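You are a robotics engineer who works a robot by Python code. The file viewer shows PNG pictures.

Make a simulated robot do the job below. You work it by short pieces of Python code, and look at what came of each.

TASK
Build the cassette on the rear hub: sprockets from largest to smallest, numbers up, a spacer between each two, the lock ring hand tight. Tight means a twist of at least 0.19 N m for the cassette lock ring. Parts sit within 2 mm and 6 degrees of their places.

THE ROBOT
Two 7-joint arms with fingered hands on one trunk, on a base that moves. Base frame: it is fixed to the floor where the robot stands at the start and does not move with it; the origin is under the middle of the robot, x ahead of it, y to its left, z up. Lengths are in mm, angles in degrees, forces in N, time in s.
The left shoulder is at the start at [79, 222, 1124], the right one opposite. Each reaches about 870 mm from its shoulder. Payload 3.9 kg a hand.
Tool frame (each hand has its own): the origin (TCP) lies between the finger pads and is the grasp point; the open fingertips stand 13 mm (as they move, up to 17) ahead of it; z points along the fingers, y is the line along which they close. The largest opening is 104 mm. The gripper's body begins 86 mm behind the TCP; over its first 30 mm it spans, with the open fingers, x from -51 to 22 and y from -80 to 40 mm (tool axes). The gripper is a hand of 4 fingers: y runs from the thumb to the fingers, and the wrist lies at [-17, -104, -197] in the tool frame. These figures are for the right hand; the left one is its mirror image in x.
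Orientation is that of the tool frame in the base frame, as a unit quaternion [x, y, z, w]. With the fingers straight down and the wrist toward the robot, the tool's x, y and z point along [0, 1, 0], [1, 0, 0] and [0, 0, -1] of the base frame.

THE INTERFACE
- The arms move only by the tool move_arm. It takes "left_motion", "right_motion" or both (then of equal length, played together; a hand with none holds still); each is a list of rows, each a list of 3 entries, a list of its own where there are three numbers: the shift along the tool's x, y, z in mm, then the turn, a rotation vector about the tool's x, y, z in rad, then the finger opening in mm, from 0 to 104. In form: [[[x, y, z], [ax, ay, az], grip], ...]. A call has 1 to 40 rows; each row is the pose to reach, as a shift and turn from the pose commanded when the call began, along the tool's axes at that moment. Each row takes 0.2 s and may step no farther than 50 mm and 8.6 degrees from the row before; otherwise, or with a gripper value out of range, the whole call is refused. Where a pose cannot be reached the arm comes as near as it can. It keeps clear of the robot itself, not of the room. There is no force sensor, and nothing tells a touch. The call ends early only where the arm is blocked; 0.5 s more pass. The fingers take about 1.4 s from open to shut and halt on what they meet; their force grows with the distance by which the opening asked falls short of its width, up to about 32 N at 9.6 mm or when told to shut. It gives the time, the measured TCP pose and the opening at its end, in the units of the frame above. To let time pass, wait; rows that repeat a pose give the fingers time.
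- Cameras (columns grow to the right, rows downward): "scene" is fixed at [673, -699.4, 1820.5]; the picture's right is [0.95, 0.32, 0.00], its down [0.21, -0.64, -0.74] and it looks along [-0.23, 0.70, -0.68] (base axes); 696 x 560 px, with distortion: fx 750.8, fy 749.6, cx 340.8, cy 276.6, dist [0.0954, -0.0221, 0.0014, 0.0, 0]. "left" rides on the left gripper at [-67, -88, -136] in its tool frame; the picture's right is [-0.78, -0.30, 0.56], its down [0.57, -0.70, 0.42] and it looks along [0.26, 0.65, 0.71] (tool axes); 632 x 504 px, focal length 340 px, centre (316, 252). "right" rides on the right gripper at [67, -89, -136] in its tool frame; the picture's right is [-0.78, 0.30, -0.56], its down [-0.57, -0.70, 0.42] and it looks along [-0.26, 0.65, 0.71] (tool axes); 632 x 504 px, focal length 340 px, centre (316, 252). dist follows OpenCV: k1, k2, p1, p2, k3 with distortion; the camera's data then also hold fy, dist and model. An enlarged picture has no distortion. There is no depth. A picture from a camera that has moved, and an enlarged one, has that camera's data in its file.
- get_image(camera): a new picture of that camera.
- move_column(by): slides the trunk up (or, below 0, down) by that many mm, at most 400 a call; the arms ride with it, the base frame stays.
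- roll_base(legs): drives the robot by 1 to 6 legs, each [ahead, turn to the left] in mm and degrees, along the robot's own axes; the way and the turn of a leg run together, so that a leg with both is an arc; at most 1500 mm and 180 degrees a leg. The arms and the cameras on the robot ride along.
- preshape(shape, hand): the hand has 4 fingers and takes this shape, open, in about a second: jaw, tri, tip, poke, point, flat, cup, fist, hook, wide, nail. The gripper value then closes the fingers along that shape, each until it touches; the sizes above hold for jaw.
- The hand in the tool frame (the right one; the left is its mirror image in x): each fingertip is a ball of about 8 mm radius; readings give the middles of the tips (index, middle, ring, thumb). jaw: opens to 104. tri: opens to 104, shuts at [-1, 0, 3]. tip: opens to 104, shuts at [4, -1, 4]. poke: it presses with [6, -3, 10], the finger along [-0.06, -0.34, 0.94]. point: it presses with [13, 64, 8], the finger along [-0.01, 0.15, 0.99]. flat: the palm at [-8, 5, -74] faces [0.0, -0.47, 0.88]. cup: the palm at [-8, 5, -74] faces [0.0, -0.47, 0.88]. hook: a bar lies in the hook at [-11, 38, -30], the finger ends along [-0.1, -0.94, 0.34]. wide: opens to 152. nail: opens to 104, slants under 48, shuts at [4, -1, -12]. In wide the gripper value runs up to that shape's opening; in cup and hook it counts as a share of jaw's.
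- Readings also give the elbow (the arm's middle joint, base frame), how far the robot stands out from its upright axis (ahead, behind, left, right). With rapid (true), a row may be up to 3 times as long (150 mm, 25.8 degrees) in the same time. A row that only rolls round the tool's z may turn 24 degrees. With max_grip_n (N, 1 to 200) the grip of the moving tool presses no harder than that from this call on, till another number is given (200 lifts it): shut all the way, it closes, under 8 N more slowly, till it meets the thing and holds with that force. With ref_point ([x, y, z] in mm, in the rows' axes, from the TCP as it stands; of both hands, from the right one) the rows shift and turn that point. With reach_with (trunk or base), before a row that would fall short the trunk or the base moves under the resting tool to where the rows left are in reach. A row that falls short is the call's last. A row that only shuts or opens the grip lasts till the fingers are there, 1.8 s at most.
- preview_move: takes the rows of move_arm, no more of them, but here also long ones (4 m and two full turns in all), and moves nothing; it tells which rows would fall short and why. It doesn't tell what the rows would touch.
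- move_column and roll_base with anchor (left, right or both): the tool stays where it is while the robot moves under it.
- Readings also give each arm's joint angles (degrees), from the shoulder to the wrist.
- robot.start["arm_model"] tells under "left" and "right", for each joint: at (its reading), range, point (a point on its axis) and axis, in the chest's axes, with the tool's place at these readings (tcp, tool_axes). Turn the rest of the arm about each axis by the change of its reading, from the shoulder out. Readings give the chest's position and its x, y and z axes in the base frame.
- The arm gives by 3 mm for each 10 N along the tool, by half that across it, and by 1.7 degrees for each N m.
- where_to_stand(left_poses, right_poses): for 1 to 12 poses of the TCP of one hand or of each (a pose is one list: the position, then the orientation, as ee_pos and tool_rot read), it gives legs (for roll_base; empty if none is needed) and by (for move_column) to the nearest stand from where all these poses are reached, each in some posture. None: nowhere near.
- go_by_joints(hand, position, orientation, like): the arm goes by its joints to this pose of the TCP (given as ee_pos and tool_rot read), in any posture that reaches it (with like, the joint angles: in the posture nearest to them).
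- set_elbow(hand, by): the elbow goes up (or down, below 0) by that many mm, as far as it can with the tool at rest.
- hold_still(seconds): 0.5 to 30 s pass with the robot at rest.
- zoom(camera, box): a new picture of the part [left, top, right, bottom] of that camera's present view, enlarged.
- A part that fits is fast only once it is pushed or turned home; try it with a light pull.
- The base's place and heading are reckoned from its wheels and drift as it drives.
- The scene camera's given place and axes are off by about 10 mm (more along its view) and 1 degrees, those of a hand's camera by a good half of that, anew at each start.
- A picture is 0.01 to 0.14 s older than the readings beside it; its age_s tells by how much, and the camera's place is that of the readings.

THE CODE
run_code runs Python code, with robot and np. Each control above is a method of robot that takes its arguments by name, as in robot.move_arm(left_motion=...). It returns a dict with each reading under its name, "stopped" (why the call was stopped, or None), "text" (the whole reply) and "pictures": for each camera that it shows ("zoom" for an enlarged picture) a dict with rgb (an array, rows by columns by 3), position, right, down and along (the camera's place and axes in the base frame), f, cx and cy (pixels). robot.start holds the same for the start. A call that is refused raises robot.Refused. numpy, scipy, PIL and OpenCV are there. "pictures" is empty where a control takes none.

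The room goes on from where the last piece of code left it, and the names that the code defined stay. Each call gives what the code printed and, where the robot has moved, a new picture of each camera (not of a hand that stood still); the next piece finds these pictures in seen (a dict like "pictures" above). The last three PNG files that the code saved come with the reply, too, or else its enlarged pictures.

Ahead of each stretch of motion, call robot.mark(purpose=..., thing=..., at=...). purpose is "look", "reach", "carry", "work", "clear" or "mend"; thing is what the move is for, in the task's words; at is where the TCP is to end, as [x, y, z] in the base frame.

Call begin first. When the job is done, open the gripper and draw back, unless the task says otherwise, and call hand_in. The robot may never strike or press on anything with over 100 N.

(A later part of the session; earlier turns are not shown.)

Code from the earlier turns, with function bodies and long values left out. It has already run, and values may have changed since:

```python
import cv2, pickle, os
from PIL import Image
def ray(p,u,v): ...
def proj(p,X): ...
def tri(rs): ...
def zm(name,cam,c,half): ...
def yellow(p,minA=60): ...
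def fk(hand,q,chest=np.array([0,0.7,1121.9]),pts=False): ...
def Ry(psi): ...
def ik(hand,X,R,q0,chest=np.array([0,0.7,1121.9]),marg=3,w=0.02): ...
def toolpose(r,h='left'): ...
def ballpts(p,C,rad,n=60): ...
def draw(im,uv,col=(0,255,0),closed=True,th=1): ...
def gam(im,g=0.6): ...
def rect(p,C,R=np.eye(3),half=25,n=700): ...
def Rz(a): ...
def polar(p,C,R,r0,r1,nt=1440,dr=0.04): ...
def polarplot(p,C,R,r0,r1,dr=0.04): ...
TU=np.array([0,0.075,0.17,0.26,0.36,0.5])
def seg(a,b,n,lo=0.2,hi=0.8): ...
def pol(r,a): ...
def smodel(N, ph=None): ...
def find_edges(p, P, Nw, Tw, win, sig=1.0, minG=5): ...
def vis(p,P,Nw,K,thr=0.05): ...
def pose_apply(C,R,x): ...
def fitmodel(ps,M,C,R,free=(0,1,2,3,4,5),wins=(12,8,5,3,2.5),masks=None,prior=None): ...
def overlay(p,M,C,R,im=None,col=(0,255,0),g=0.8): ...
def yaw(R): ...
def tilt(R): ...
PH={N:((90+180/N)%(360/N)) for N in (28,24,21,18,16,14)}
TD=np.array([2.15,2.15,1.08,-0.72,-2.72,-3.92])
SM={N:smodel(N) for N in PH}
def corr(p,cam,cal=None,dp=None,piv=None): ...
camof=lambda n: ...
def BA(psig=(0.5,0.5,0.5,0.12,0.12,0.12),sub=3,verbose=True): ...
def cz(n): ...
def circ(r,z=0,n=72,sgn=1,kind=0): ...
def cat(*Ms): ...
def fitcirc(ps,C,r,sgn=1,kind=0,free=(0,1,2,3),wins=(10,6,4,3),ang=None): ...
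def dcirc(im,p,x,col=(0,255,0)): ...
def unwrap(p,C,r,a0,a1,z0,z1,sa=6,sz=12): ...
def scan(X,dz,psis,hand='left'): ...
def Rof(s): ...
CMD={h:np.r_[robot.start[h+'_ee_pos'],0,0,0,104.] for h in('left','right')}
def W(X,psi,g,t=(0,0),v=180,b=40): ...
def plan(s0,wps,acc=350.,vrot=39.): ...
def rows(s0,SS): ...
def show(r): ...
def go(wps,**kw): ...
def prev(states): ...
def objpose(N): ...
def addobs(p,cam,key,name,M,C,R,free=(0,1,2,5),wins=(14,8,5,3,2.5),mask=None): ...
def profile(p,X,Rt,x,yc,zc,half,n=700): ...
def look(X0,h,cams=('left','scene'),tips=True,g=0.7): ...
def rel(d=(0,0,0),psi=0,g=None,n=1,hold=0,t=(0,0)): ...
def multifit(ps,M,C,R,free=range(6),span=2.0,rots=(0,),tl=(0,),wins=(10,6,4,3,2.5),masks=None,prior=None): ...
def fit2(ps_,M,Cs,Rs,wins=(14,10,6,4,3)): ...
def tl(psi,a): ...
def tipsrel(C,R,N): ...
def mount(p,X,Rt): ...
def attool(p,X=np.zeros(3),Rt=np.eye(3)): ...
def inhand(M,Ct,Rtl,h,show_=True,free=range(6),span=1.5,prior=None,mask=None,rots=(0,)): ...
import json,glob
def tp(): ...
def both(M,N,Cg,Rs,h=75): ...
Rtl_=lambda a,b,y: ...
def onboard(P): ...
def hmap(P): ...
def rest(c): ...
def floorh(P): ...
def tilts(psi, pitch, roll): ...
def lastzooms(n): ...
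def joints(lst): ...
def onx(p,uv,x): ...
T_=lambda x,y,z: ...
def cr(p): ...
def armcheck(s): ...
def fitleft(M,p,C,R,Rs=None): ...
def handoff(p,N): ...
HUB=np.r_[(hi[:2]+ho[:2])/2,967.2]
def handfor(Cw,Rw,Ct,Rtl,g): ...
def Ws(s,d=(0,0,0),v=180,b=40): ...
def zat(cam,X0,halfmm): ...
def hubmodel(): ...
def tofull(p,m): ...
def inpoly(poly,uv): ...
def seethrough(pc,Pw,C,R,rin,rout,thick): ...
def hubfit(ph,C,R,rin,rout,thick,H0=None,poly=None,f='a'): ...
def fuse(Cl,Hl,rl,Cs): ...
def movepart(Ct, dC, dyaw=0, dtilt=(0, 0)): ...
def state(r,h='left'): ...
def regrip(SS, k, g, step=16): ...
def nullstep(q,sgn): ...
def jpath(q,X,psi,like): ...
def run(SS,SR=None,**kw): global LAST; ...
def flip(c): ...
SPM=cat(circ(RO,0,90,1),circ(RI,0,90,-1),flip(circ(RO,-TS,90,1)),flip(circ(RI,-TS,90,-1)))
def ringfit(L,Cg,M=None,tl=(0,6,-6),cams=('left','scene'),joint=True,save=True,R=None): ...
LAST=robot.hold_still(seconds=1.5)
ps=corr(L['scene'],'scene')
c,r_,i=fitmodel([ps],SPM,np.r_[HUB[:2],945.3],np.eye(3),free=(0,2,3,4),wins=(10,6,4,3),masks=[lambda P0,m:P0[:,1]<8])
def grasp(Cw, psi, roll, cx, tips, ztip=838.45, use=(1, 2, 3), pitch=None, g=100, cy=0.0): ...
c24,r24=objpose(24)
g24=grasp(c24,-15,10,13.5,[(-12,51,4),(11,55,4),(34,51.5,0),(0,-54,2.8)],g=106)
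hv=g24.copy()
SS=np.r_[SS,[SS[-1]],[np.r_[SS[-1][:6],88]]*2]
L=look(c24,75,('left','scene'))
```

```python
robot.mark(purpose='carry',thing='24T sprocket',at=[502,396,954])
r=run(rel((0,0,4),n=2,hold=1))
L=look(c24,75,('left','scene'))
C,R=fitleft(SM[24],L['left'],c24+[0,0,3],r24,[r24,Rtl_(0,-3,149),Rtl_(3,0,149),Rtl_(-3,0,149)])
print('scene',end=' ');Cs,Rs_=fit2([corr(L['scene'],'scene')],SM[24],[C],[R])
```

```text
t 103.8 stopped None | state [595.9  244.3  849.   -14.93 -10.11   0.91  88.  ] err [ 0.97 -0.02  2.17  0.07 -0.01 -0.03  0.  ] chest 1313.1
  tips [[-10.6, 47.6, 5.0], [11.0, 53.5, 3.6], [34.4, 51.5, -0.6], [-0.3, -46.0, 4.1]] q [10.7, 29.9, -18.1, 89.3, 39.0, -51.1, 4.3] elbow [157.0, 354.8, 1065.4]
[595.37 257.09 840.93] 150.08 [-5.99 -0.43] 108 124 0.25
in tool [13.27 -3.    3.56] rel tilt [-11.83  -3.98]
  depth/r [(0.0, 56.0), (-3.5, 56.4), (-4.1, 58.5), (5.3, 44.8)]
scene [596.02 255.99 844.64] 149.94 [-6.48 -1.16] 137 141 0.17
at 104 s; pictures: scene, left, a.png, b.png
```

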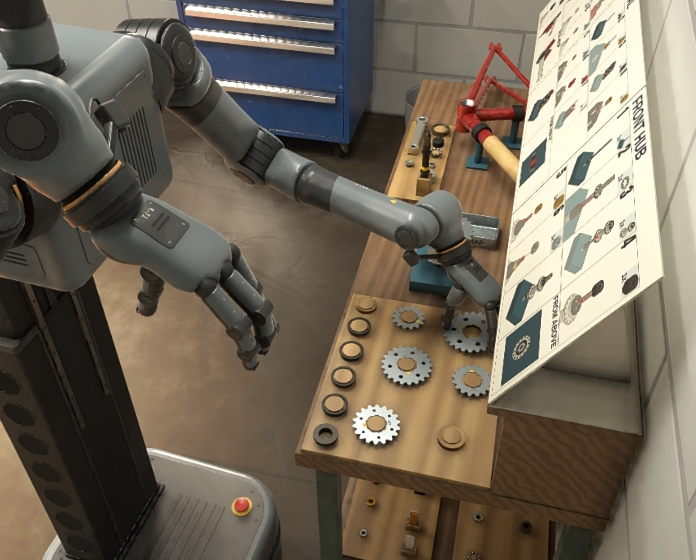

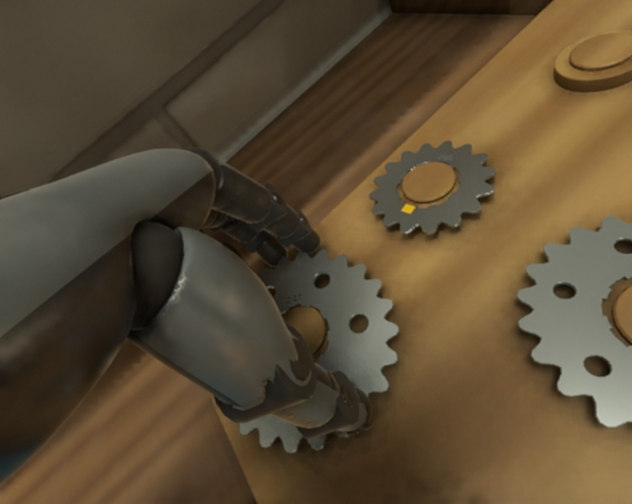

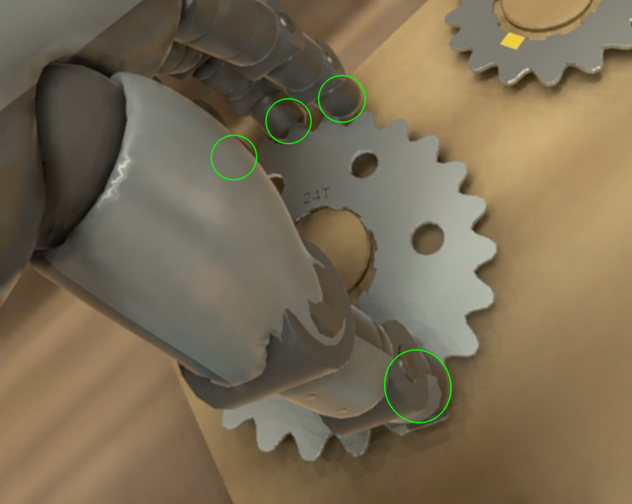

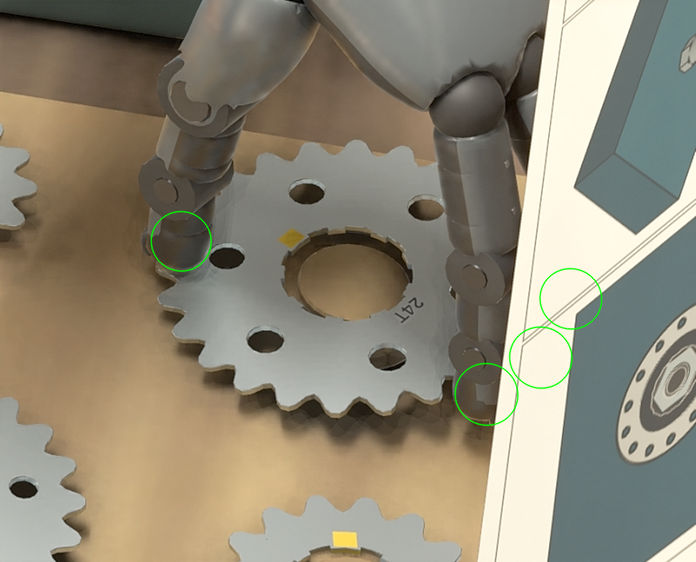

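```python
zs=lastzooms(4);Zpre=zs[:2]
X,Rt=toolpose(LAST)
a=zat('scene',np.array([625,225,865.]),48);b=zat('scene',np.array([555,258,865.]),48)
Image.fromarray(gam(a['rgb'],0.65)).save('a.png');Image.fromarray(gam(b['rgb'],0.65)).save('b.png')
c=zat('left',X+Rt@np.array([0,48,-15.]),40);Image.fromarray(gam(c['rgb'],0.55)).save('c.png')
print(LAST['text'])
```

```text
time_s: 103.8
left_ee_pos: [595.9, 244.3, 849.0]
left_tool_rot: [0.79, 0.607, -0.06, 0.065]
left_grip_width: 88.0
left_shape: wide
left_fingertips: [[-10.6, 47.6, 5.0], [11.0, 53.5, 3.6], [34.4, 51.5, -0.6], [-0.3, -46.0, 4.1]]
left_joint angles: [10.7, 29.9, -18.1, 89.3, 39.0, -51.1, 4.3]
left_elbow: [157.0, 354.8, 1065.4]
right_ee_pos: [400.6, -279.9, 1331.8]
right_tool_rot: [0.708, 0.707, 0.0, 0.0]
right_grip_width: 103.7
right_shape: jaw
right_fingertips: [[11.5, 58.6, 2.9], [-11.6, 59.9, 3.7], [-34.9, 59.8, -0.3], [-0.4, -60.5, 1.4]]
right_joint angles: [55.6, 145.2, -20.8, 143.9, 127.4, -55.0, 38.5]
right_elbow: [-37.6, -412.7, 1503.2]
left joints allow a turn about the tool's z of: [80.0, -150.0]
trunk travel left (down, up): [-765.0, 175.0]
robot x, y, heading: [0.1, 0.3, -0.1]
stands out: [675.0, 235.0, 431.0, 487.0]
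chest position: [-0.8, -0.7, 1313.1]
chest axes: [[1.0, -0.0001, 0.0002], [0.0001, 1.0, 0.0003], [-0.0002, -0.0003, 1.0]]
at 104 s; pictures: a.png, b.png, c.png
```

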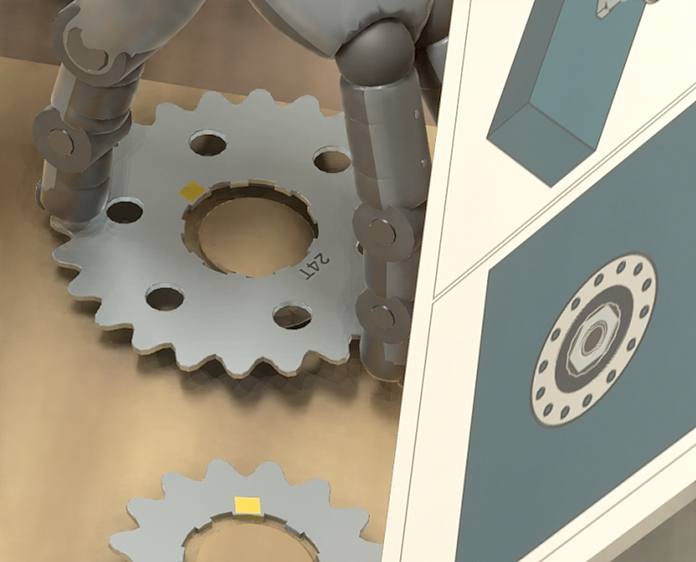

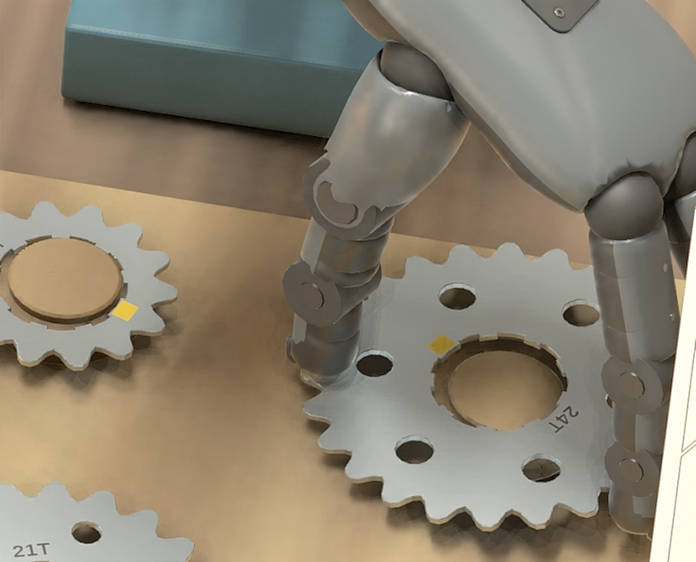

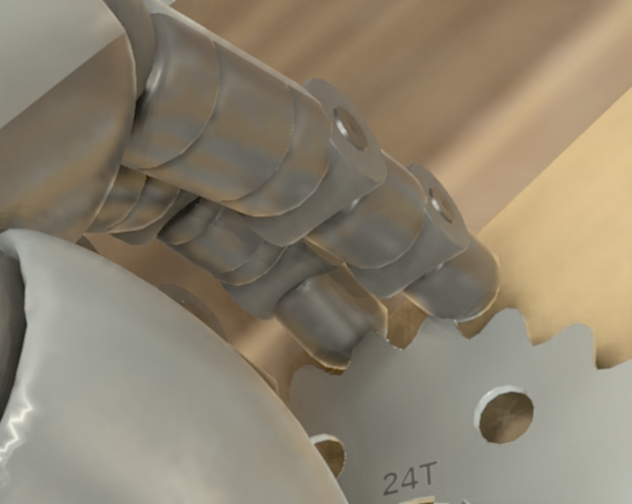

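```python
X,Rt=tp();X=X+[0,0,2.1]
pa_=corr(a,'scene');pb_=corr(b,'scene');pc_=corr(attool(c,X,Rt),'left')
for nm,u,v in [('PIP',(382,232),(350,128)),('DIP',(382,318),(441,203))]:
    P,e=tri([ray(pa_,*u),ray(pc_,*v)]);print(nm,Rt.T@(P-X),np.round(e,2))
def ontoolx(p,u,v,x0):
    o,d=ray(p,u,v);o=Rt.T@(o-X);d=Rt.T@d;return o+d*(x0-o[0])/d[0]
for nm,u in [('thumb IP',(310,298)),('thumb MCP',(338,207))]:
    for x0 in (-8,-10,-12): print(nm,ontoolx(pb_,*u,x0))
for x0 in (-8,-10,-12): print('pre thumb IP',ontoolx(corr(Zpre[1],'scene'),148,195,x0)+Rt.T@np.array([0,0,6.1]))
for x0 in (-18,-20): print('pre index DIP',ontoolx(corr(Zpre[1],'scene'),477,375,x0)+Rt.T@np.array([0,0,6.1]),'PIP',ontoolx(corr(Zpre[1],'scene'),477,295,x0)+Rt.T@np.array([0,0,6.1]))
im=gam(b['rgb'],0.65)
for t in LAST['left_fingertips']: draw(im,ballpts(pb_,X+Rt@np.array(t),8))
Image.fromarray(im).save('b.png')
im=gam(c['rgb'],0.55)
for t in LAST['left_fingertips']: draw(im,ballpts(pc_,X+Rt@np.array(t),8))
Image.fromarray(im).save('c.png')
```

```text
PIP [-21.55  42.39 -36.94] [0.08 0.08]
DIP [-20.47  46.57 -11.7 ] [0.02 0.02]
thumb IP [ -8.   -48.79 -14.78]
thumb IP [-10.   -48.03 -16.29]
thumb IP [-12.   -47.27 -17.8 ]
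thumb MCP [ -8.   -45.37 -44.9 ]
thumb MCP [-10.   -44.62 -46.35]
thumb MCP [-12.   -43.86 -47.8 ]
pre thumb IP [ -9.06 -53.17 -18.18]
pre thumb IP [-11.06 -52.4  -19.69]
pre thumb IP [-13.06 -51.62 -21.21]
pre index DIP [-19.06  47.59 -11.56] PIP [-19.06  43.26 -35.49]
pre index DIP [-21.06  48.17 -13.1 ] PIP [-21.06  43.85 -36.98]
at 104 s; pictures: b.png, c.png
```

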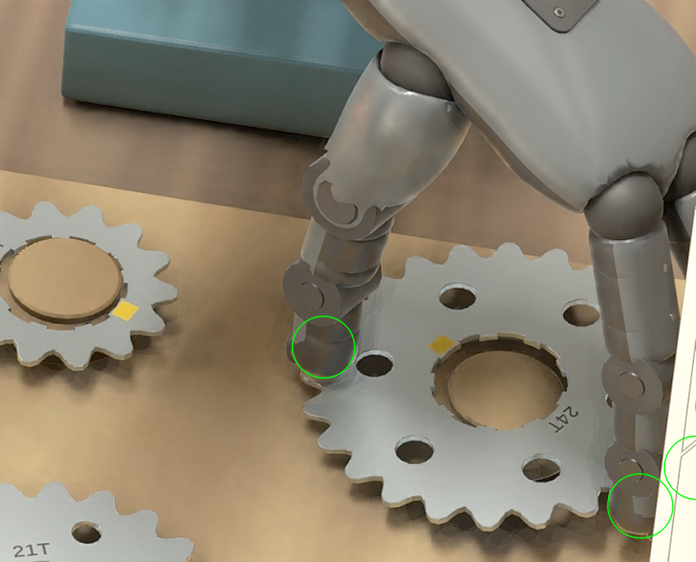

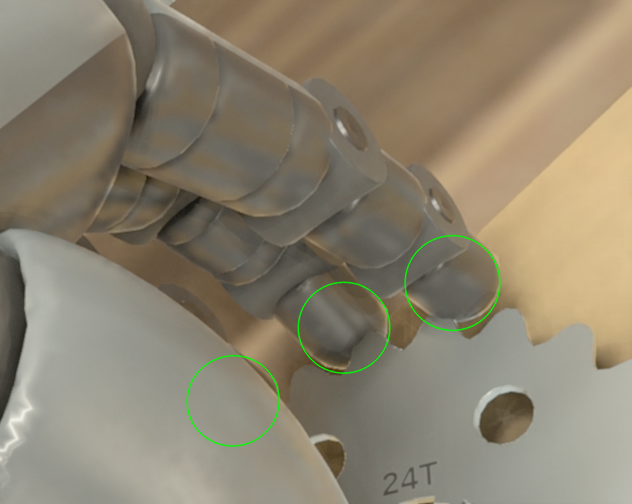

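```python
robot.mark(purpose='mend',thing='24T sprocket',at=[597,251,843])
ey=np.r_[pol(1,-15),0];ex=np.r_[pol(1,75),0]
s=CMD['left'].copy();s1=s.copy();s1[:3]+=ey*1.5+[0,0,3];s1[6]=108
r=run(np.array([s1,s1]))
L=look(c24,75,('left','scene'))
C,R=fitleft(SM[24],L['left'],c24+[-2,0,0],r24,[r24,Rtl_(-5,0,149)])
print('scene',end=' ');Cs,Rs_=fit2([corr(L['scene'],'scene')],SM[24],[C],[R])
```

```text
t 104.7 stopped None | state [597.   245.3  848.4  -14.93 -10.02   0.98  94.4 ] err [  0.62   1.36  -1.43   0.07   0.08   0.04 -13.6 ] chest 1313.1
  tips [[-10.4, 50.8, 4.6], [10.9, 59.0, 2.7], [34.6, 57.4, 0.2], [0.7, -54.3, 3.4]] q [10.9, 29.9, -18.2, 89.3, 38.9, -51.3, 4.4] elbow [157.0, 354.8, 1065.4]
[595.94 257.02 842.62] 149.56 [-4.18  2.51] 98 106 0.22
in tool [13.57 -3.96  4.84] rel tilt [-8.53 -3.07]
  depth/r [(0.9, 59.8), (-0.9, 63.0), (-1.8, 65.0), (6.0, 51.6)]
scene [595.54 257.9  842.26] 149.54 [-4.2   2.42] 152 159 0.14
at 105 s; pictures: scene, left, a.png, b.png
```

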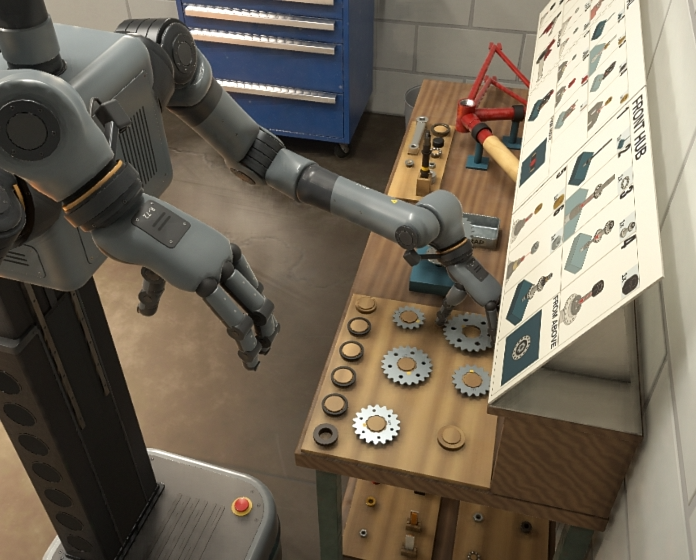

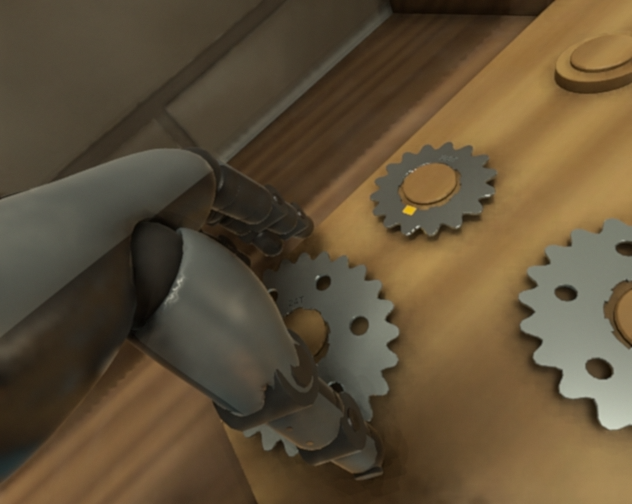

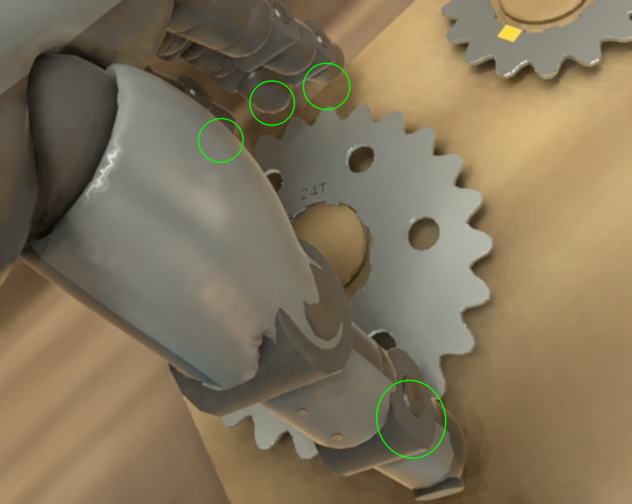

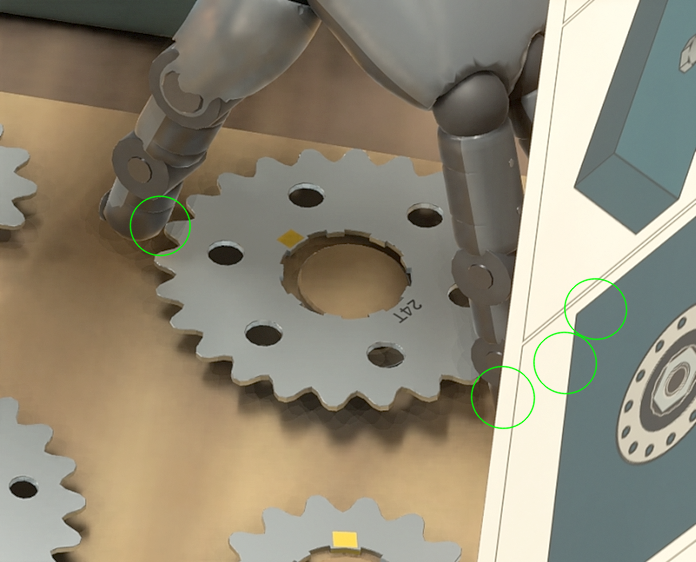

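```python
g24=grasp(np.array([599.0,256.6,841]),-15,9,6.0,[(-11,53,4.8),(10.6,55.5,4),(34,48,0),(-0.3,-55.3,2.8)],g=108);print(g24)
s1=g24.copy();s1[2]+=3
SS=plan(CMD['left'],[Ws(s1,v=40,b=3),Ws(g24,v=30)]);SS=np.r_[SS,[np.r_[g24[:6],96]]*2]
r=run(SS,max_grip_n=10)
L=look(c24,75,('left','scene'))
C,R=fitleft(SM[24],L['left'],c24+[0,0,0],r24,[r24,Rtl_(-4,2.5,149)])
print('scene',end=' ');Cs,Rs_=fit2([corr(L['scene'],'scene')],SM[24],[C],[R])
```

```text
pitch 1.5 tips z [840.97 838.45 838.54 838.45] r [55.6 55.8 55.9 55.5]
[597.67 251.62 842.61 -15.    -9.08   0.88 108.  ]
t 107.1 stopped None | state [598.   250.2  844.2  -14.83  -9.12   0.94  95.8 ] err [ 0.33 -1.42  1.59  0.17 -0.04  0.06 -0.2 ] chest 1313.1
  tips [[-10.8, 49.5, 6.1], [10.7, 53.4, 3.4], [34.5, 47.0, 0.0], [0.5, -58.4, 2.8]] q [11.3, 30.2, -18.3, 87.9, 39.0, -50.5, 3.6] elbow [157.5, 357.2, 1069.0]
[603.43 257.58 834.42] 148.77 [-6.45 -3.3 ] 69 78 0.46
in tool [8.44 3.85 7.04] rel tilt [-13.74  -3.99]
  depth/r [(2.3, 49.5), (-0.5, 49.7), (-2.4, 50.8), (10.4, 62.0)]
scene [601.98 282.54 810.9 ] 148.02 [ 0.52 -6.28] 34 51 0.88
at 107 s; pictures: scene, left, a.png, b.png
```

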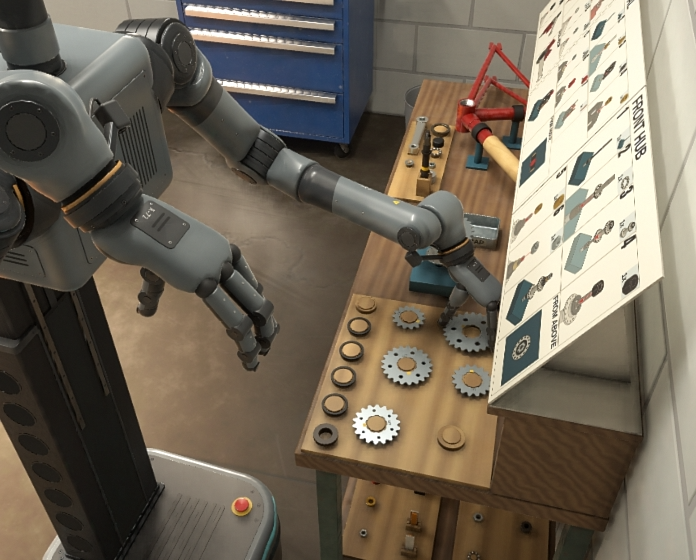

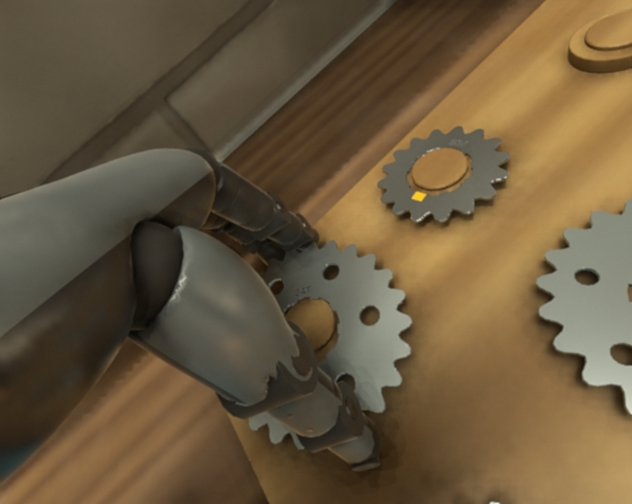

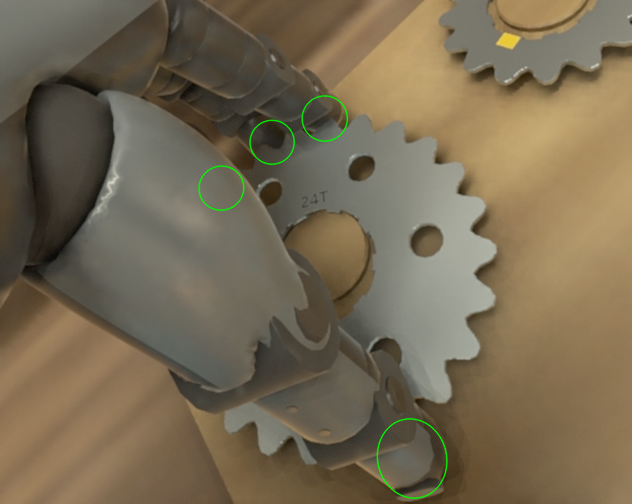

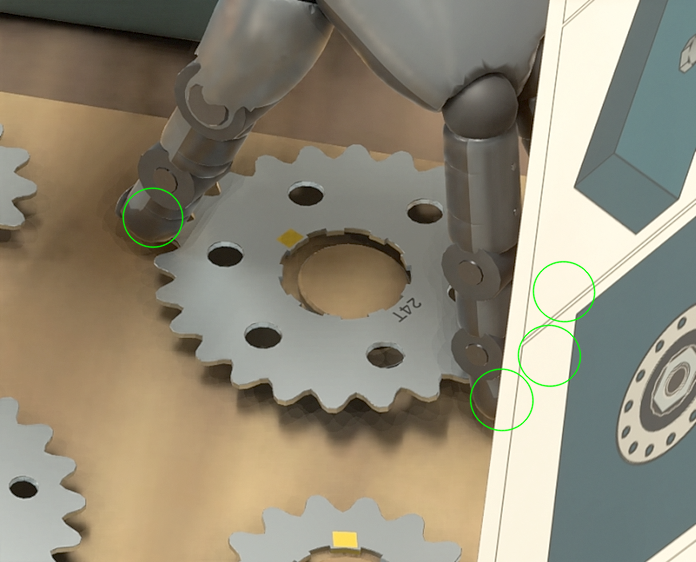

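```python
def scenefit(M,p,Cs,Rs,prior=(3,3,3,30,30,30)):
    best=None;ps=corr(p,'scene')
    for c0 in Cs:
        for r0 in Rs:
            c,r_,i=fitmodel([ps],M,np.array(c0,float),r0,wins=(10,6,4,3),prior=prior)
            if best is None or i['inl']>best[2]['inl']: best=(c,r_,i)
    c,r_,i=best;print('scene',c,round(yaw(r_),2),tilt(r_),i['inl'],i['n'],i['med']);return c,r_
Rg=[Rtl_(-4.2,2.45,149.5),Rtl_(-6,0,149.5),Rtl_(-6,-3,149.5)]
Cs,Rs_=scenefit(SM[24],L['scene'],[[595.7,257.4,842.6],[595.5,257,844]],Rg)
C,R=fitleft(SM[24],L['left'],Cs+[0,0,-2],Rs_)
c16,r16=objpose(16);X,Rt=tp();p_=corr(attool(seen['left'],X,Rt),'left')
a=zat('left',c16,50);off=handoff(a,16)
b=zat('scene',np.array([555,258,860.]),40);Image.fromarray(gam(b['rgb'],0.65)).save('b.png')
```

```text
scene [595.38 257.85 842.58] 149.5 [-5.57  0.86] 149 155 0.15
[594.86 257.97 840.94] 149.61 [-5.5   0.97] 104 117 0.24
in tool [ 5.6  -4.37  0.69] rel tilt [-9.45 -4.15]
  depth/r [(-6.5, 56.2), (-7.7, 57.5), (-7.8, 58.4), (2.7, 54.2)]
seen [617.44 148.44 839.06] 104.35214111076077 [ 0.13 -0.2 ] 150 152 hand offset [ 0.49 -1.69  1.99]
at 107 s; pictures: b.png
```

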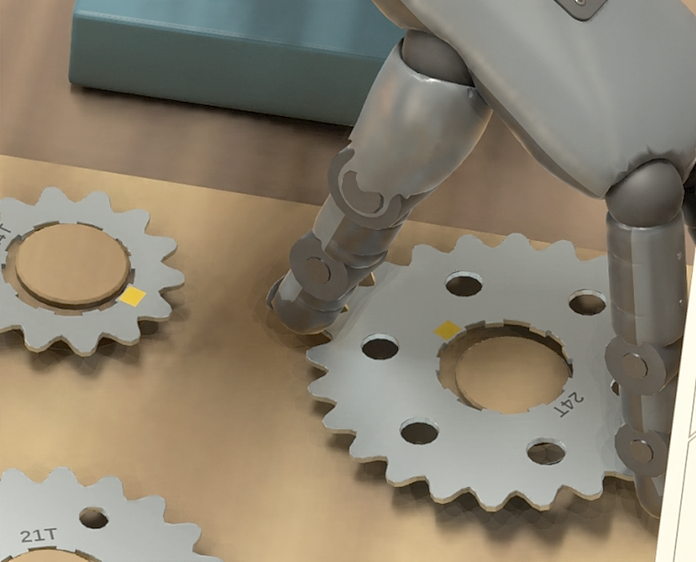

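```python
X,Rt=tp();X=X+off;pb_=corr(b,'scene')
for nm,u in [('thumb IP',(316,272)),('thumb MCP',(365,192))]:
    for x0 in (-8,-10,-12): print(nm,ontoolx(pb_,*u,x0))
for nm,u in [('index DIP',(640,455)),('index PIP',(632,367))]:
    for x0 in (-20.5,-21.5): print(nm,ontoolx(pb_,*u,x0))
im=gam(b['rgb'],0.65)
for t in LAST['left_fingertips']: draw(im,ballpts(pb_,X+Rt@np.array(t),8));print((X+Rt@np.array(t)))
Image.fromarray(im).save('b.png')
c=zat('left',X+Rt@np.array([0,-55,0.]),25);Image.fromarray(gam(c['rgb'],0.6)).save('c.png')
c=zat('left',X+Rt@np.array([0,48,-8.]),32);Image.fromarray(gam(c['rgb'],0.55)).save('a.png')
print(LAST['text'])
```

```text
thumb IP [ -8.   -53.75 -16.39]
thumb IP [-10.   -52.99 -17.94]
thumb IP [-12.   -52.23 -19.5 ]
thumb MCP [ -8.   -44.2  -46.23]
thumb MCP [-10.   -43.45 -47.73]
thumb MCP [-12.   -42.71 -49.23]
index DIP [-20.5   43.31 -10.94]
index DIP [-21.5   43.6  -11.73]
index PIP [-20.5   36.75 -35.69]
index PIP [-21.5   37.04 -36.46]
[643.17 226.09 841.51]
[652.46 246.04 840.88]
[652.39 270.91 840.34]
[541.78 264.8  840.31]
time_s: 107.1
left_ee_pos: [598.0, 250.2, 844.2]
left_tool_rot: [0.79, 0.608, -0.055, 0.058]
left_grip_width: 95.8
left_shape: wide
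left_fingertips: [[-10.8, 49.5, 6.1], [10.7, 53.4, 3.4], [34.5, 47.0, 0.0], [0.5, -58.4, 2.8]]
left_joint angles: [11.3, 30.2, -18.3, 87.9, 39.0, -50.5, 3.6]
left_elbow: [157.5, 357.2, 1069.0]
right_ee_pos: [401.0, -280.2, 1331.6]
right_tool_rot: [0.708, 0.707, 0.0, 0.0]
right_grip_width: 103.7
right_shape: jaw
right_fingertips: [[11.5, 58.6, 2.9], [-11.6, 59.9, 3.7], [-34.9, 59.8, -0.3], [-0.4, -60.5, 1.4]]
right_joint angles: [55.6, 145.2, -20.8, 143.9, 127.4, -55.0, 38.5]
right_elbow: [-37.6, -412.7, 1503.2]
left joints allow a turn about the tool's z of: [80.0, -140.0]
trunk travel left (down, up): [-765.0, 175.0]
robot x, y, heading: [0.1, 0.3, -0.1]
stands out: [677.0, 235.0, 431.0, 487.0]
chest position: [-0.3, -0.9, 1313.1]
chest axes: [[1.0, -0.0002, -0.0002], [0.0002, 1.0, 0.0004], [0.0002, -0.0004, 1.0]]
at 107 s; pictures: b.png, c.png, a.png
```

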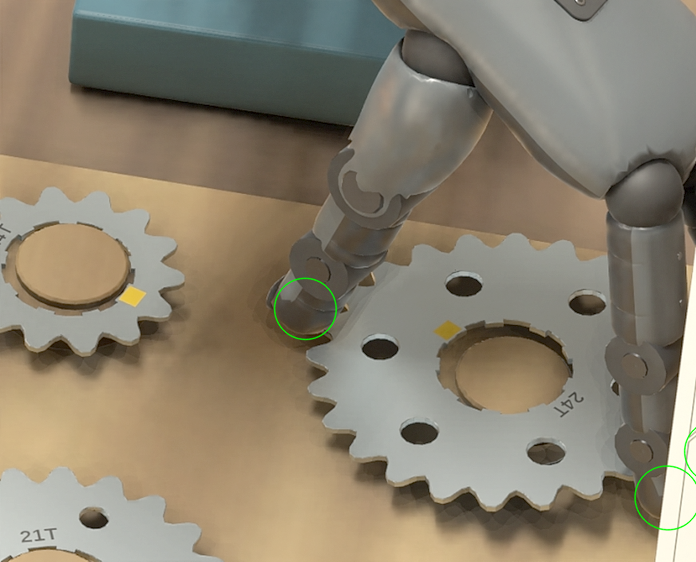

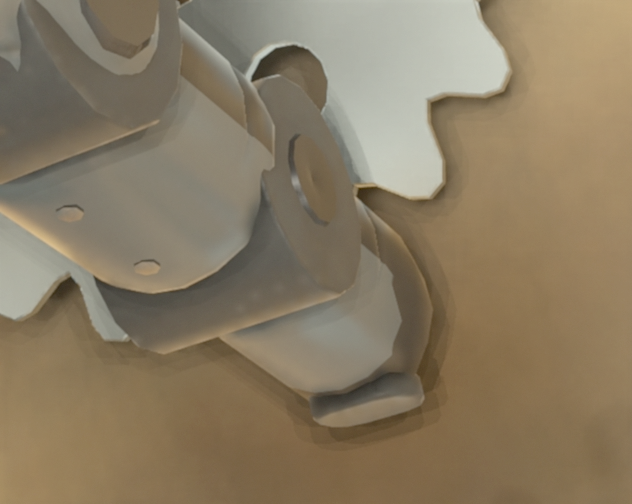

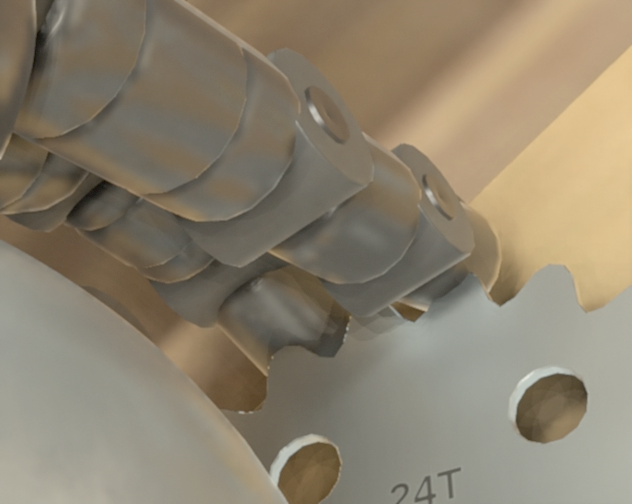

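```python
r=robot.get_image(camera='left');print(r['text']);print(list(r.keys()))
print(robot.start['text'][:3000])
```

```text
taken
['stopped', 'text', 'taken', 'pictures']
time_s: 0.0
left_ee_pos: [461.3, 401.4, 1146.5]
left_tool_rot: [0.707, 0.707, 0.001, 0.001]
left_grip_width: 103.7
left_shape: jaw
left_fingertips: [[-11.7, 59.5, 2.0], [11.1, 60.0, 4.1], [34.8, 60.3, 0.0], [-0.4, -60.1, 1.5]]
left_joint angles: [25.9, 64.7, 26.7, 123.3, 72.0, -115.0, 27.2]
left_elbow: [186.2, 480.9, 1045.5]
right_ee_pos: [505.6, -1.1, 1141.9]
right_tool_rot: [0.708, 0.707, 0.0, 0.0]
right_grip_width: 103.6
right_shape: jaw
right_fingertips: [[11.5, 58.6, 2.9], [-11.6, 59.9, 3.7], [-34.9, 58.9, -0.4], [-0.4, -60.5, 1.4]]
right_joint angles: [81.6, 40.1, -42.2, 119.1, 63.3, -114.5, 80.0]
right_elbow: [366.1, -311.4, 1150.2]
trunk travel left (down, up): [-575.0, 365.0]
robot x, y, heading: [0.1, 0.3, -0.1]
stands out: [582.0, 235.0, 559.0, 384.0]
chest position: [0.0, 0.7, 1121.9]
chest axes: [[1.0, 0.0, -0.0002], [0.0, 1.0, -0.0001], [0.0002, 0.0001, 1.0]]
at 107 s; pictures: none, as the robot has not moved
```

```python
print(TU,TD,PH)
def contacts(Ctl,reltilt,yawrel,tips,Rt,N=24):
    pass
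def rep(C,R,X,Rt,tips,N=24):
    for nm,t in zip('IMRT',tips):
        q=R.T@(X+Rt@np.array(t)-C);a=np.degrees(np.arctan2(q[1],q[0]));ph=((a-PH[N])/(360/N))%1
        P=SM[N][0][SM[N][2]==0];d=np.linalg.norm(P[:,:2]-q[:2],axis=1).min()
        print('  ',nm,'depth %.1f r %.1f phase %.2f dist to outline %.1f'%(q[2],np.hypot(*q[:2]),ph,d))
Rt1=Rof(np.r_[0,0,0,-14.93,-10.02,0.98,0])
print('grip 1');rep(np.array([598.91,257.5,840.66]),Rtl_(0.12,-0.17,148.88),np.array([594.93,244.32,842.83]),Rt1,[[-11.1,50.0,5.1],[10.5,56.3,4.0],[34.1,52.5,-0.1],[-1.0,-52.9,2.9]])
print('slipped');rep(np.array([595.37,257.09,840.93]),Rtl_(-5.99,-0.43,150.08),np.array([594.93,244.32,846.83]),Rof(np.r_[0,0,0,-14.93,-10.11,0.91,0]),[[-10.6,47.6,5.0],[11.0,53.5,3.6],[34.4,51.5,-0.6],[-0.3,-46.0,4.1]])
print('now');rep(C,R,*tp(),LAST['left_fingertips'])
print(robot.preview_move(left_motion=[[[0,0,0],[0,0,0],96]])['text'])
```

```text
[0.   0.07 0.17 0.26 0.36 0.5 ] [ 2.15  2.15  1.08 -0.72 -2.72 -3.92] {28: 6.428571428571427, 24: 7.5, 21: 12.857142857142858, 18: 0.0, 16: 11.25, 14: 0.0}
grip 1
   I depth 0.7 r 55.8 phase 0.77 dist to outline 5.7
   M depth -1.8 r 56.1 phase 0.31 dist to outline 6.4
   R depth -2.0 r 55.8 phase 0.98 dist to outline 5.0
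   T depth -2.1 r 55.4 phase 0.65 dist to outline 6.0
slipped
   I depth 0.0 r 56.0 phase 0.84 dist to outline 5.6
   M depth -3.5 r 56.4 phase 0.36 dist to outline 7.0
   R depth -4.1 r 58.5 phase 0.95 dist to outline 7.7
   T depth 5.3 r 44.8 phase 0.67 dist to outline 1.3
now
   I depth -6.5 r 56.2 phase 0.36 dist to outline 6.8
   M depth -7.7 r 57.5 phase 0.84 dist to outline 7.1
   R depth -7.8 r 58.4 phase 0.49 dist to outline 9.7
   T depth 2.7 r 54.2 phase 0.92 dist to outline 3.6
every row is in reach
left fingertips at the last pose, as now bent (base frame): [[643.0, 227.0, 840.0], [652.0, 248.0, 838.0], [652.0, 272.0, 838.0], [542.0, 266.0, 839.0]]
at 107 s; pictures: scene
```

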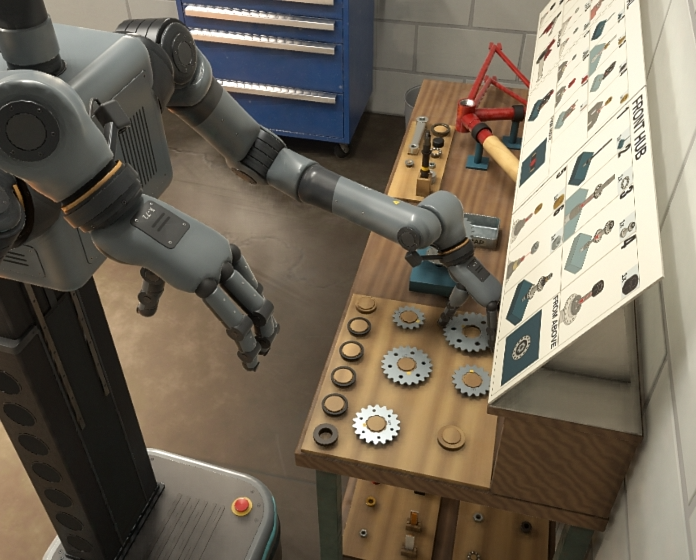

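```python
fs=sorted(glob.glob('pics/*_zoom.json'))
allz=lastzooms(26)
for k,j in enumerate(allz): print(k,fs[len(fs)-26+k],j['rgb'].shape,round(float(j['f'])),j['position'].round(0))
```

```text
0 pics/273_zoom.json (562, 696, 3) 5228 [ 673. -699. 1820.]
1 pics/276_zoom.json (504, 632, 3) 1180 [303. 204. 990.]
2 pics/277_zoom.json (562, 696, 3) 5228 [ 673. -699. 1820.]
3 pics/281_zoom.json (504, 632, 3) 1189 [ 409.  343. 1109.]
4 pics/282_zoom.json (562, 696, 3) 5253 [ 673. -699. 1820.]
5 pics/286_zoom.json (504, 632, 3) 1173 [ 410.  341. 1090.]
6 pics/287_zoom.json (562, 696, 3) 5249 [ 673. -699. 1820.]
7 pics/291_zoom.json (504, 632, 3) 1381 [ 410.  341. 1124.]
8 pics/292_zoom.json (562, 696, 3) 5253 [ 673. -699. 1820.]
9 pics/296_zoom.json (504, 632, 3) 634 [ 495.  226. 1010.]
10 pics/297_zoom.json (562, 696, 3) 5064 [ 673. -699. 1820.]
11 pics/301_zoom.json (504, 632, 3) 575 [495. 225. 987.]
12 pics/302_zoom.json (562, 696, 3) 5064 [ 673. -699. 1820.]
13 pics/306_zoom.json (504, 632, 3) 584 [495. 228. 992.]
14 pics/307_zoom.json (562, 696, 3) 5064 [ 673. -699. 1820.]
15 pics/309_zoom.json (562, 696, 3) 5275 [ 673. -699. 1820.]
16 pics/310_zoom.json (562, 696, 3) 5258 [ 673. -699. 1820.]
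17 pics/311_zoom.json (504, 632, 3) 1181 [495. 228. 992.]
18 pics/314_zoom.json (504, 632, 3) 588 [496. 226. 993.]
19 pics/315_zoom.json (562, 696, 3) 5064 [ 673. -699. 1820.]
20 pics/319_zoom.json (504, 632, 3) 569 [498. 230. 988.]
21 pics/320_zoom.json (562, 696, 3) 5064 [ 673. -699. 1820.]
22 pics/322_zoom.json (504, 632, 3) 938 [498. 230. 988.]
23 pics/323_zoom.json (562, 696, 3) 5253 [ 673. -699. 1820.]
24 pics/324_zoom.json (504, 632, 3) 1328 [498. 230. 988.]
25 pics/325_zoom.json (504, 632, 3) 1516 [498. 230. 988.]
at 107 s; pictures: none, as the robot has not moved
```

```python
def jt(k,s,items):
    global X,Rt
    X=np.array(s[:3],float);Rt=Rof(np.array(s,float));p=corr(allz[k],'scene')
    for nm,u,x0 in items: print('  ',nm,ontoolx(p,*u,x0).round(1))
print('hover 106: thumb tip -60.3,1.4 index tip 59.5,1.7');jt(10,[594.93,244.32,866.83,-15,-10.1,0.95,0],[('tIP',(135,118),-10),('tMCP',(180,42),-11),('iPIP',(492,230),-21.5)])
print('opened 108: thumb ~-62,0.7 index ~60.5,1.3');jt(19,[596.38,243.93,849.83,-15,-10.1,0.95,0],[('tIP',(140,168),-10),('tMCP',(180,97),-11),('iPIP',(477,272),-21.5),('iDIP',(487,356),-21)])
print('grip1: thumb -52.9,2.9 index 50,5.1');jt(12,[595.1,243.9,843.1,-15,-10.1,0.95,0],[('tIP',(148,195),-10),('tMCP',(186,117),-11),('iPIP',(477,295),-21.5),('iDIP',(477,375),-21)])
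print('spacer held: thumb -29,3.5 index 25.7,4.3');jt(4,[503.4,410.0,975.5,-0.16,-0.47,-1.74,0],[('tIP',(205,212),-10),('tMCP',(186,110),-11),('iPIP',(488,222),-20),('iDIP',(462,293),-19)])
print('free 52: thumb -34.8,2.7 index 32.1,3.8');jt(8,[503.3,408.5,991,-0.16,-0.47,-1.74,0],[('tIP',(188,105),-10),('iPIP',(514,118),-21),('iDIP',(497,192),-20)])
im=np.hstack([cv2.resize(gam(allz[k]['rgb'],0.65)[0:330,60:280],None,fx=1.5,fy=1.5,interpolation=cv2.INTER_CUBIC) for k in (10,19,12,14,21)]);Image.fromarray(im).save('a.png')
```

```text
hover 106: thumb tip -60.3,1.4 index tip 59.5,1.7
   tIP [-10.  -59.  -20.4]
   tMCP [-11.  -49.7 -49.3]
   iPIP [-21.5  44.9 -37.6]
opened 108: thumb ~-62,0.7 index ~60.5,1.3
   tIP [-10.  -57.5 -20.2]
   tMCP [-11.  -49.3 -47.5]
   iPIP [-21.5  41.4 -38.2]
   iDIP [-21.   48.4 -14.1]
grip1: thumb -52.9,2.9 index 50,5.1
   tIP [-10.  -53.  -18.9]
   tMCP [-11.  -45.6 -48.2]
   iPIP [-21.5  43.8 -37.5]
   iDIP [-21.   48.  -13.3]
spacer held: thumb -29,3.5 index 25.7,4.3
   tIP [-10.  -39.6 -17.7]
   tMCP [-11.  -45.6 -49.9]
   iPIP [-20.   36.6 -36.2]
   iDIP [-19.   31.3 -11.7]
free 52: thumb -34.8,2.7 index 32.1,3.8
   tIP [-10.  -46.5 -16.4]
   iPIP [-21.   40.5 -36.4]
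   iDIP [-20.   37.7 -11.8]
at 107 s; pictures: a.png
```

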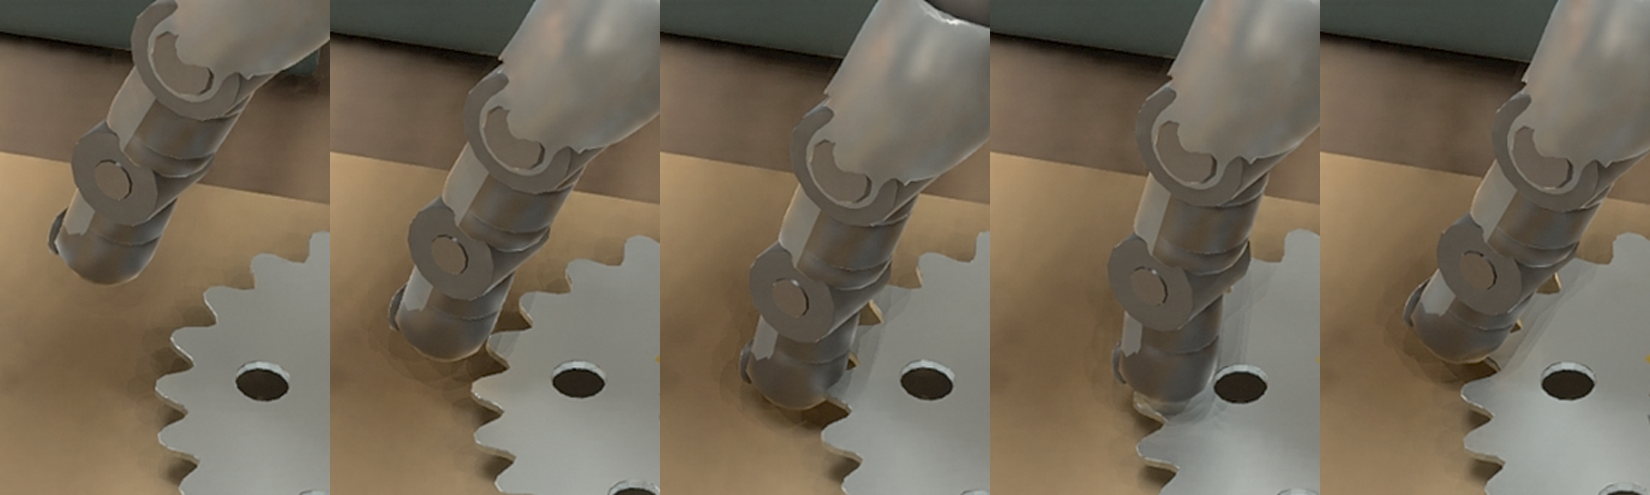

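```python
s0=g24.copy();s0[6]=108
sa=s0.copy();sa[2]-=1.2
sb=sa.copy();sb[:3]+=ey*6.6
SS=np.array([s0,s0,sa]);SS=np.r_[SS,plan(sa,[Ws(sb,v=12)]),[sb],plan(sb,[Ws(s0,v=25)])];print(len(SS))
r=run(SS)
L=look(c24,75,('left','scene'))
Cs,Rs_=scenefit(SM[24],L['scene'],[c24,[597,257.4,842]],[r24,Rtl_(-4,2,149.5)])
C,R=fitleft(SM[24],L['left'],Cs,Rs_)
```

```text
9
t 113.0 stopped None | state [599.   251.1  842.2  -15.    -9.05   0.86 107.7 ] err [ 1.33 -0.52 -0.41  0.    0.03 -0.02 -0.3 ] chest 1313.1
  tips [[-12.1, 59.0, 2.7], [10.5, 61.5, 1.6], [35.0, 62.6, -0.7], [-0.6, -61.6, 0.7]] q [11.3, 30.2, -18.3, 87.6, 39.1, -50.3, 3.4] elbow [157.5, 357.2, 1069.0]
scene [595.06 257.08 843.23] 150.28 [-4.54  2.83] 168 173 0.15
[594.77 256.74 842.08] 150.19 [-4.57  2.75] 104 112 0.22
in tool [ 4.22 -4.13 -0.23] rel tilt [-7.44 -3.63]
  depth/r [(-4.8, 65.1), (-6.8, 65.6), (-7.8, 73.1), (3.3, 57.6)]
at 113 s; pictures: scene, left, a.png, b.png
```

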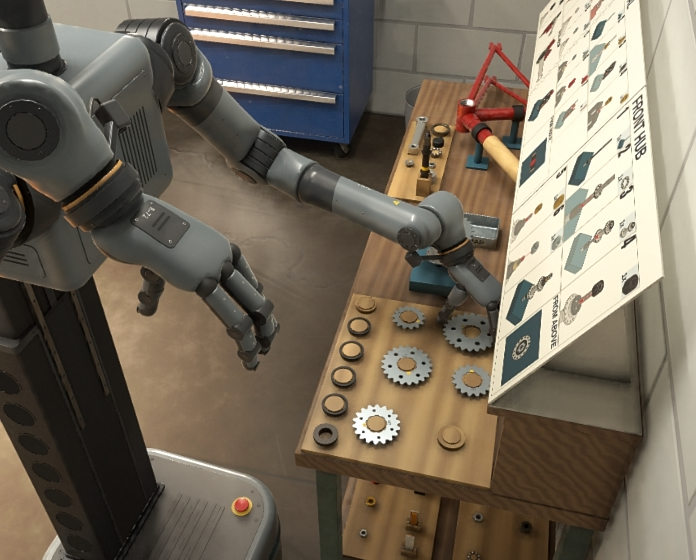

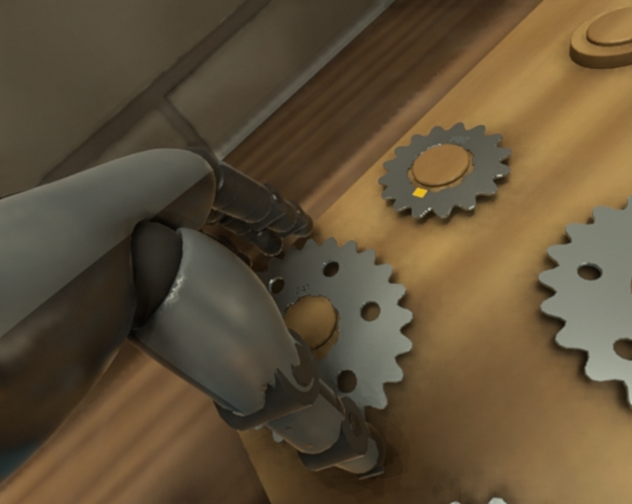

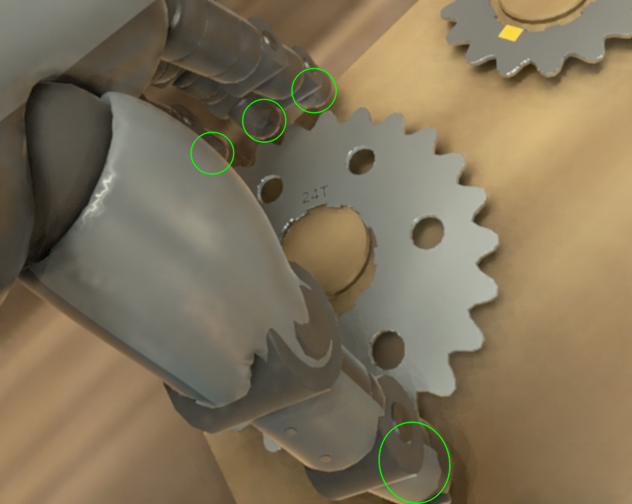

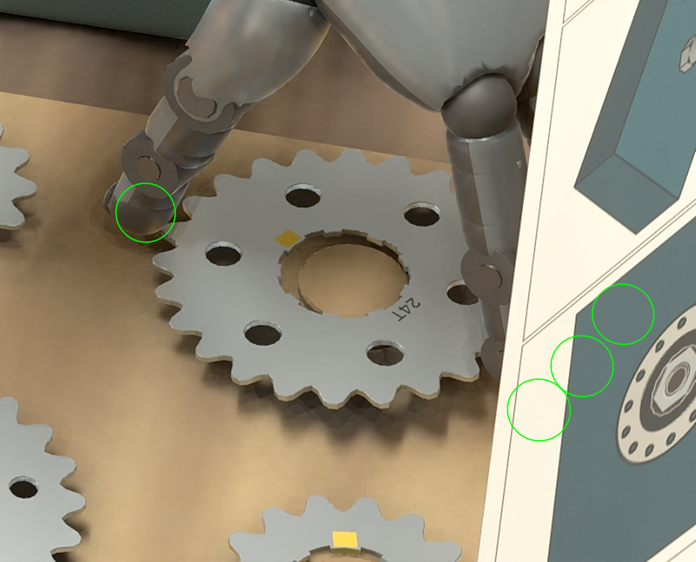

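```python
def tipsw(s,tips=None):
    return s[:3]+np.array(LAST['left_fingertips'] if tips is None else tips,float)@Rof(s).T
sa=CMD['left'].copy();sa[4:6]=tilts(-15,3.3,9);sa[:3]-=ey*2.5;sa[2]+=835.8-tipsw(sa)[3,2];print(tipsw(sa))
s_=CMD['left'].copy();s_[:2]=sa[:2]
r=run(plan(CMD['left'],[Ws(s_,v=15,b=0.5),Ws(sa,v=12)]))
def handz(N=16,h=50):
    a=zat('left',objpose(N)[0],h);return handoff(a,N)
off=handz();X,Rt=tp();print('true tips',X+off+np.array(LAST['left_fingertips'])@Rt.T)
b=zat('scene',np.array([545,262,845.]),30);im=gam(b['rgb'],0.65);draw(im,ballpts(corr(b,'scene'),X+off+Rt@np.array(LAST['left_fingertips'][3]),8));Image.fromarray(im).save('b.png')
```

```text
[[649.11 225.3  842.54]
 [657.38 246.39 840.23]
 [664.78 269.83 838.73]
 [535.63 267.23 835.8 ]]
t 113.6 stopped None | state [594.1  252.   839.5  -15.09  -9.58  -0.69 109.5 ] err [-1.15 -0.27 -0.43 -0.09 -0.04  0.16  1.5 ] chest 1313.1
  tips [[-12.1, 59.0, 2.7], [10.5, 61.5, 1.6], [35.0, 62.6, -0.7], [-0.8, -62.6, -0.4]] q [9.7, 30.1, -18.0, 88.5, 38.9, -48.3, 2.8] elbow [149.0, 356.1, 1069.9]
seen [618.37 147.45 840.13] 104.19116210708961 [-0.04 -0.15] 149 152 hand offset [-0.44 -0.69  0.92]
true tips [[648.63 224.52 843.34]
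 [656.93 245.59 840.99]
 [664.37 269.02 839.46]
 [534.18 266.89 837.92]]
at 114 s; pictures: scene, left, b.png
```

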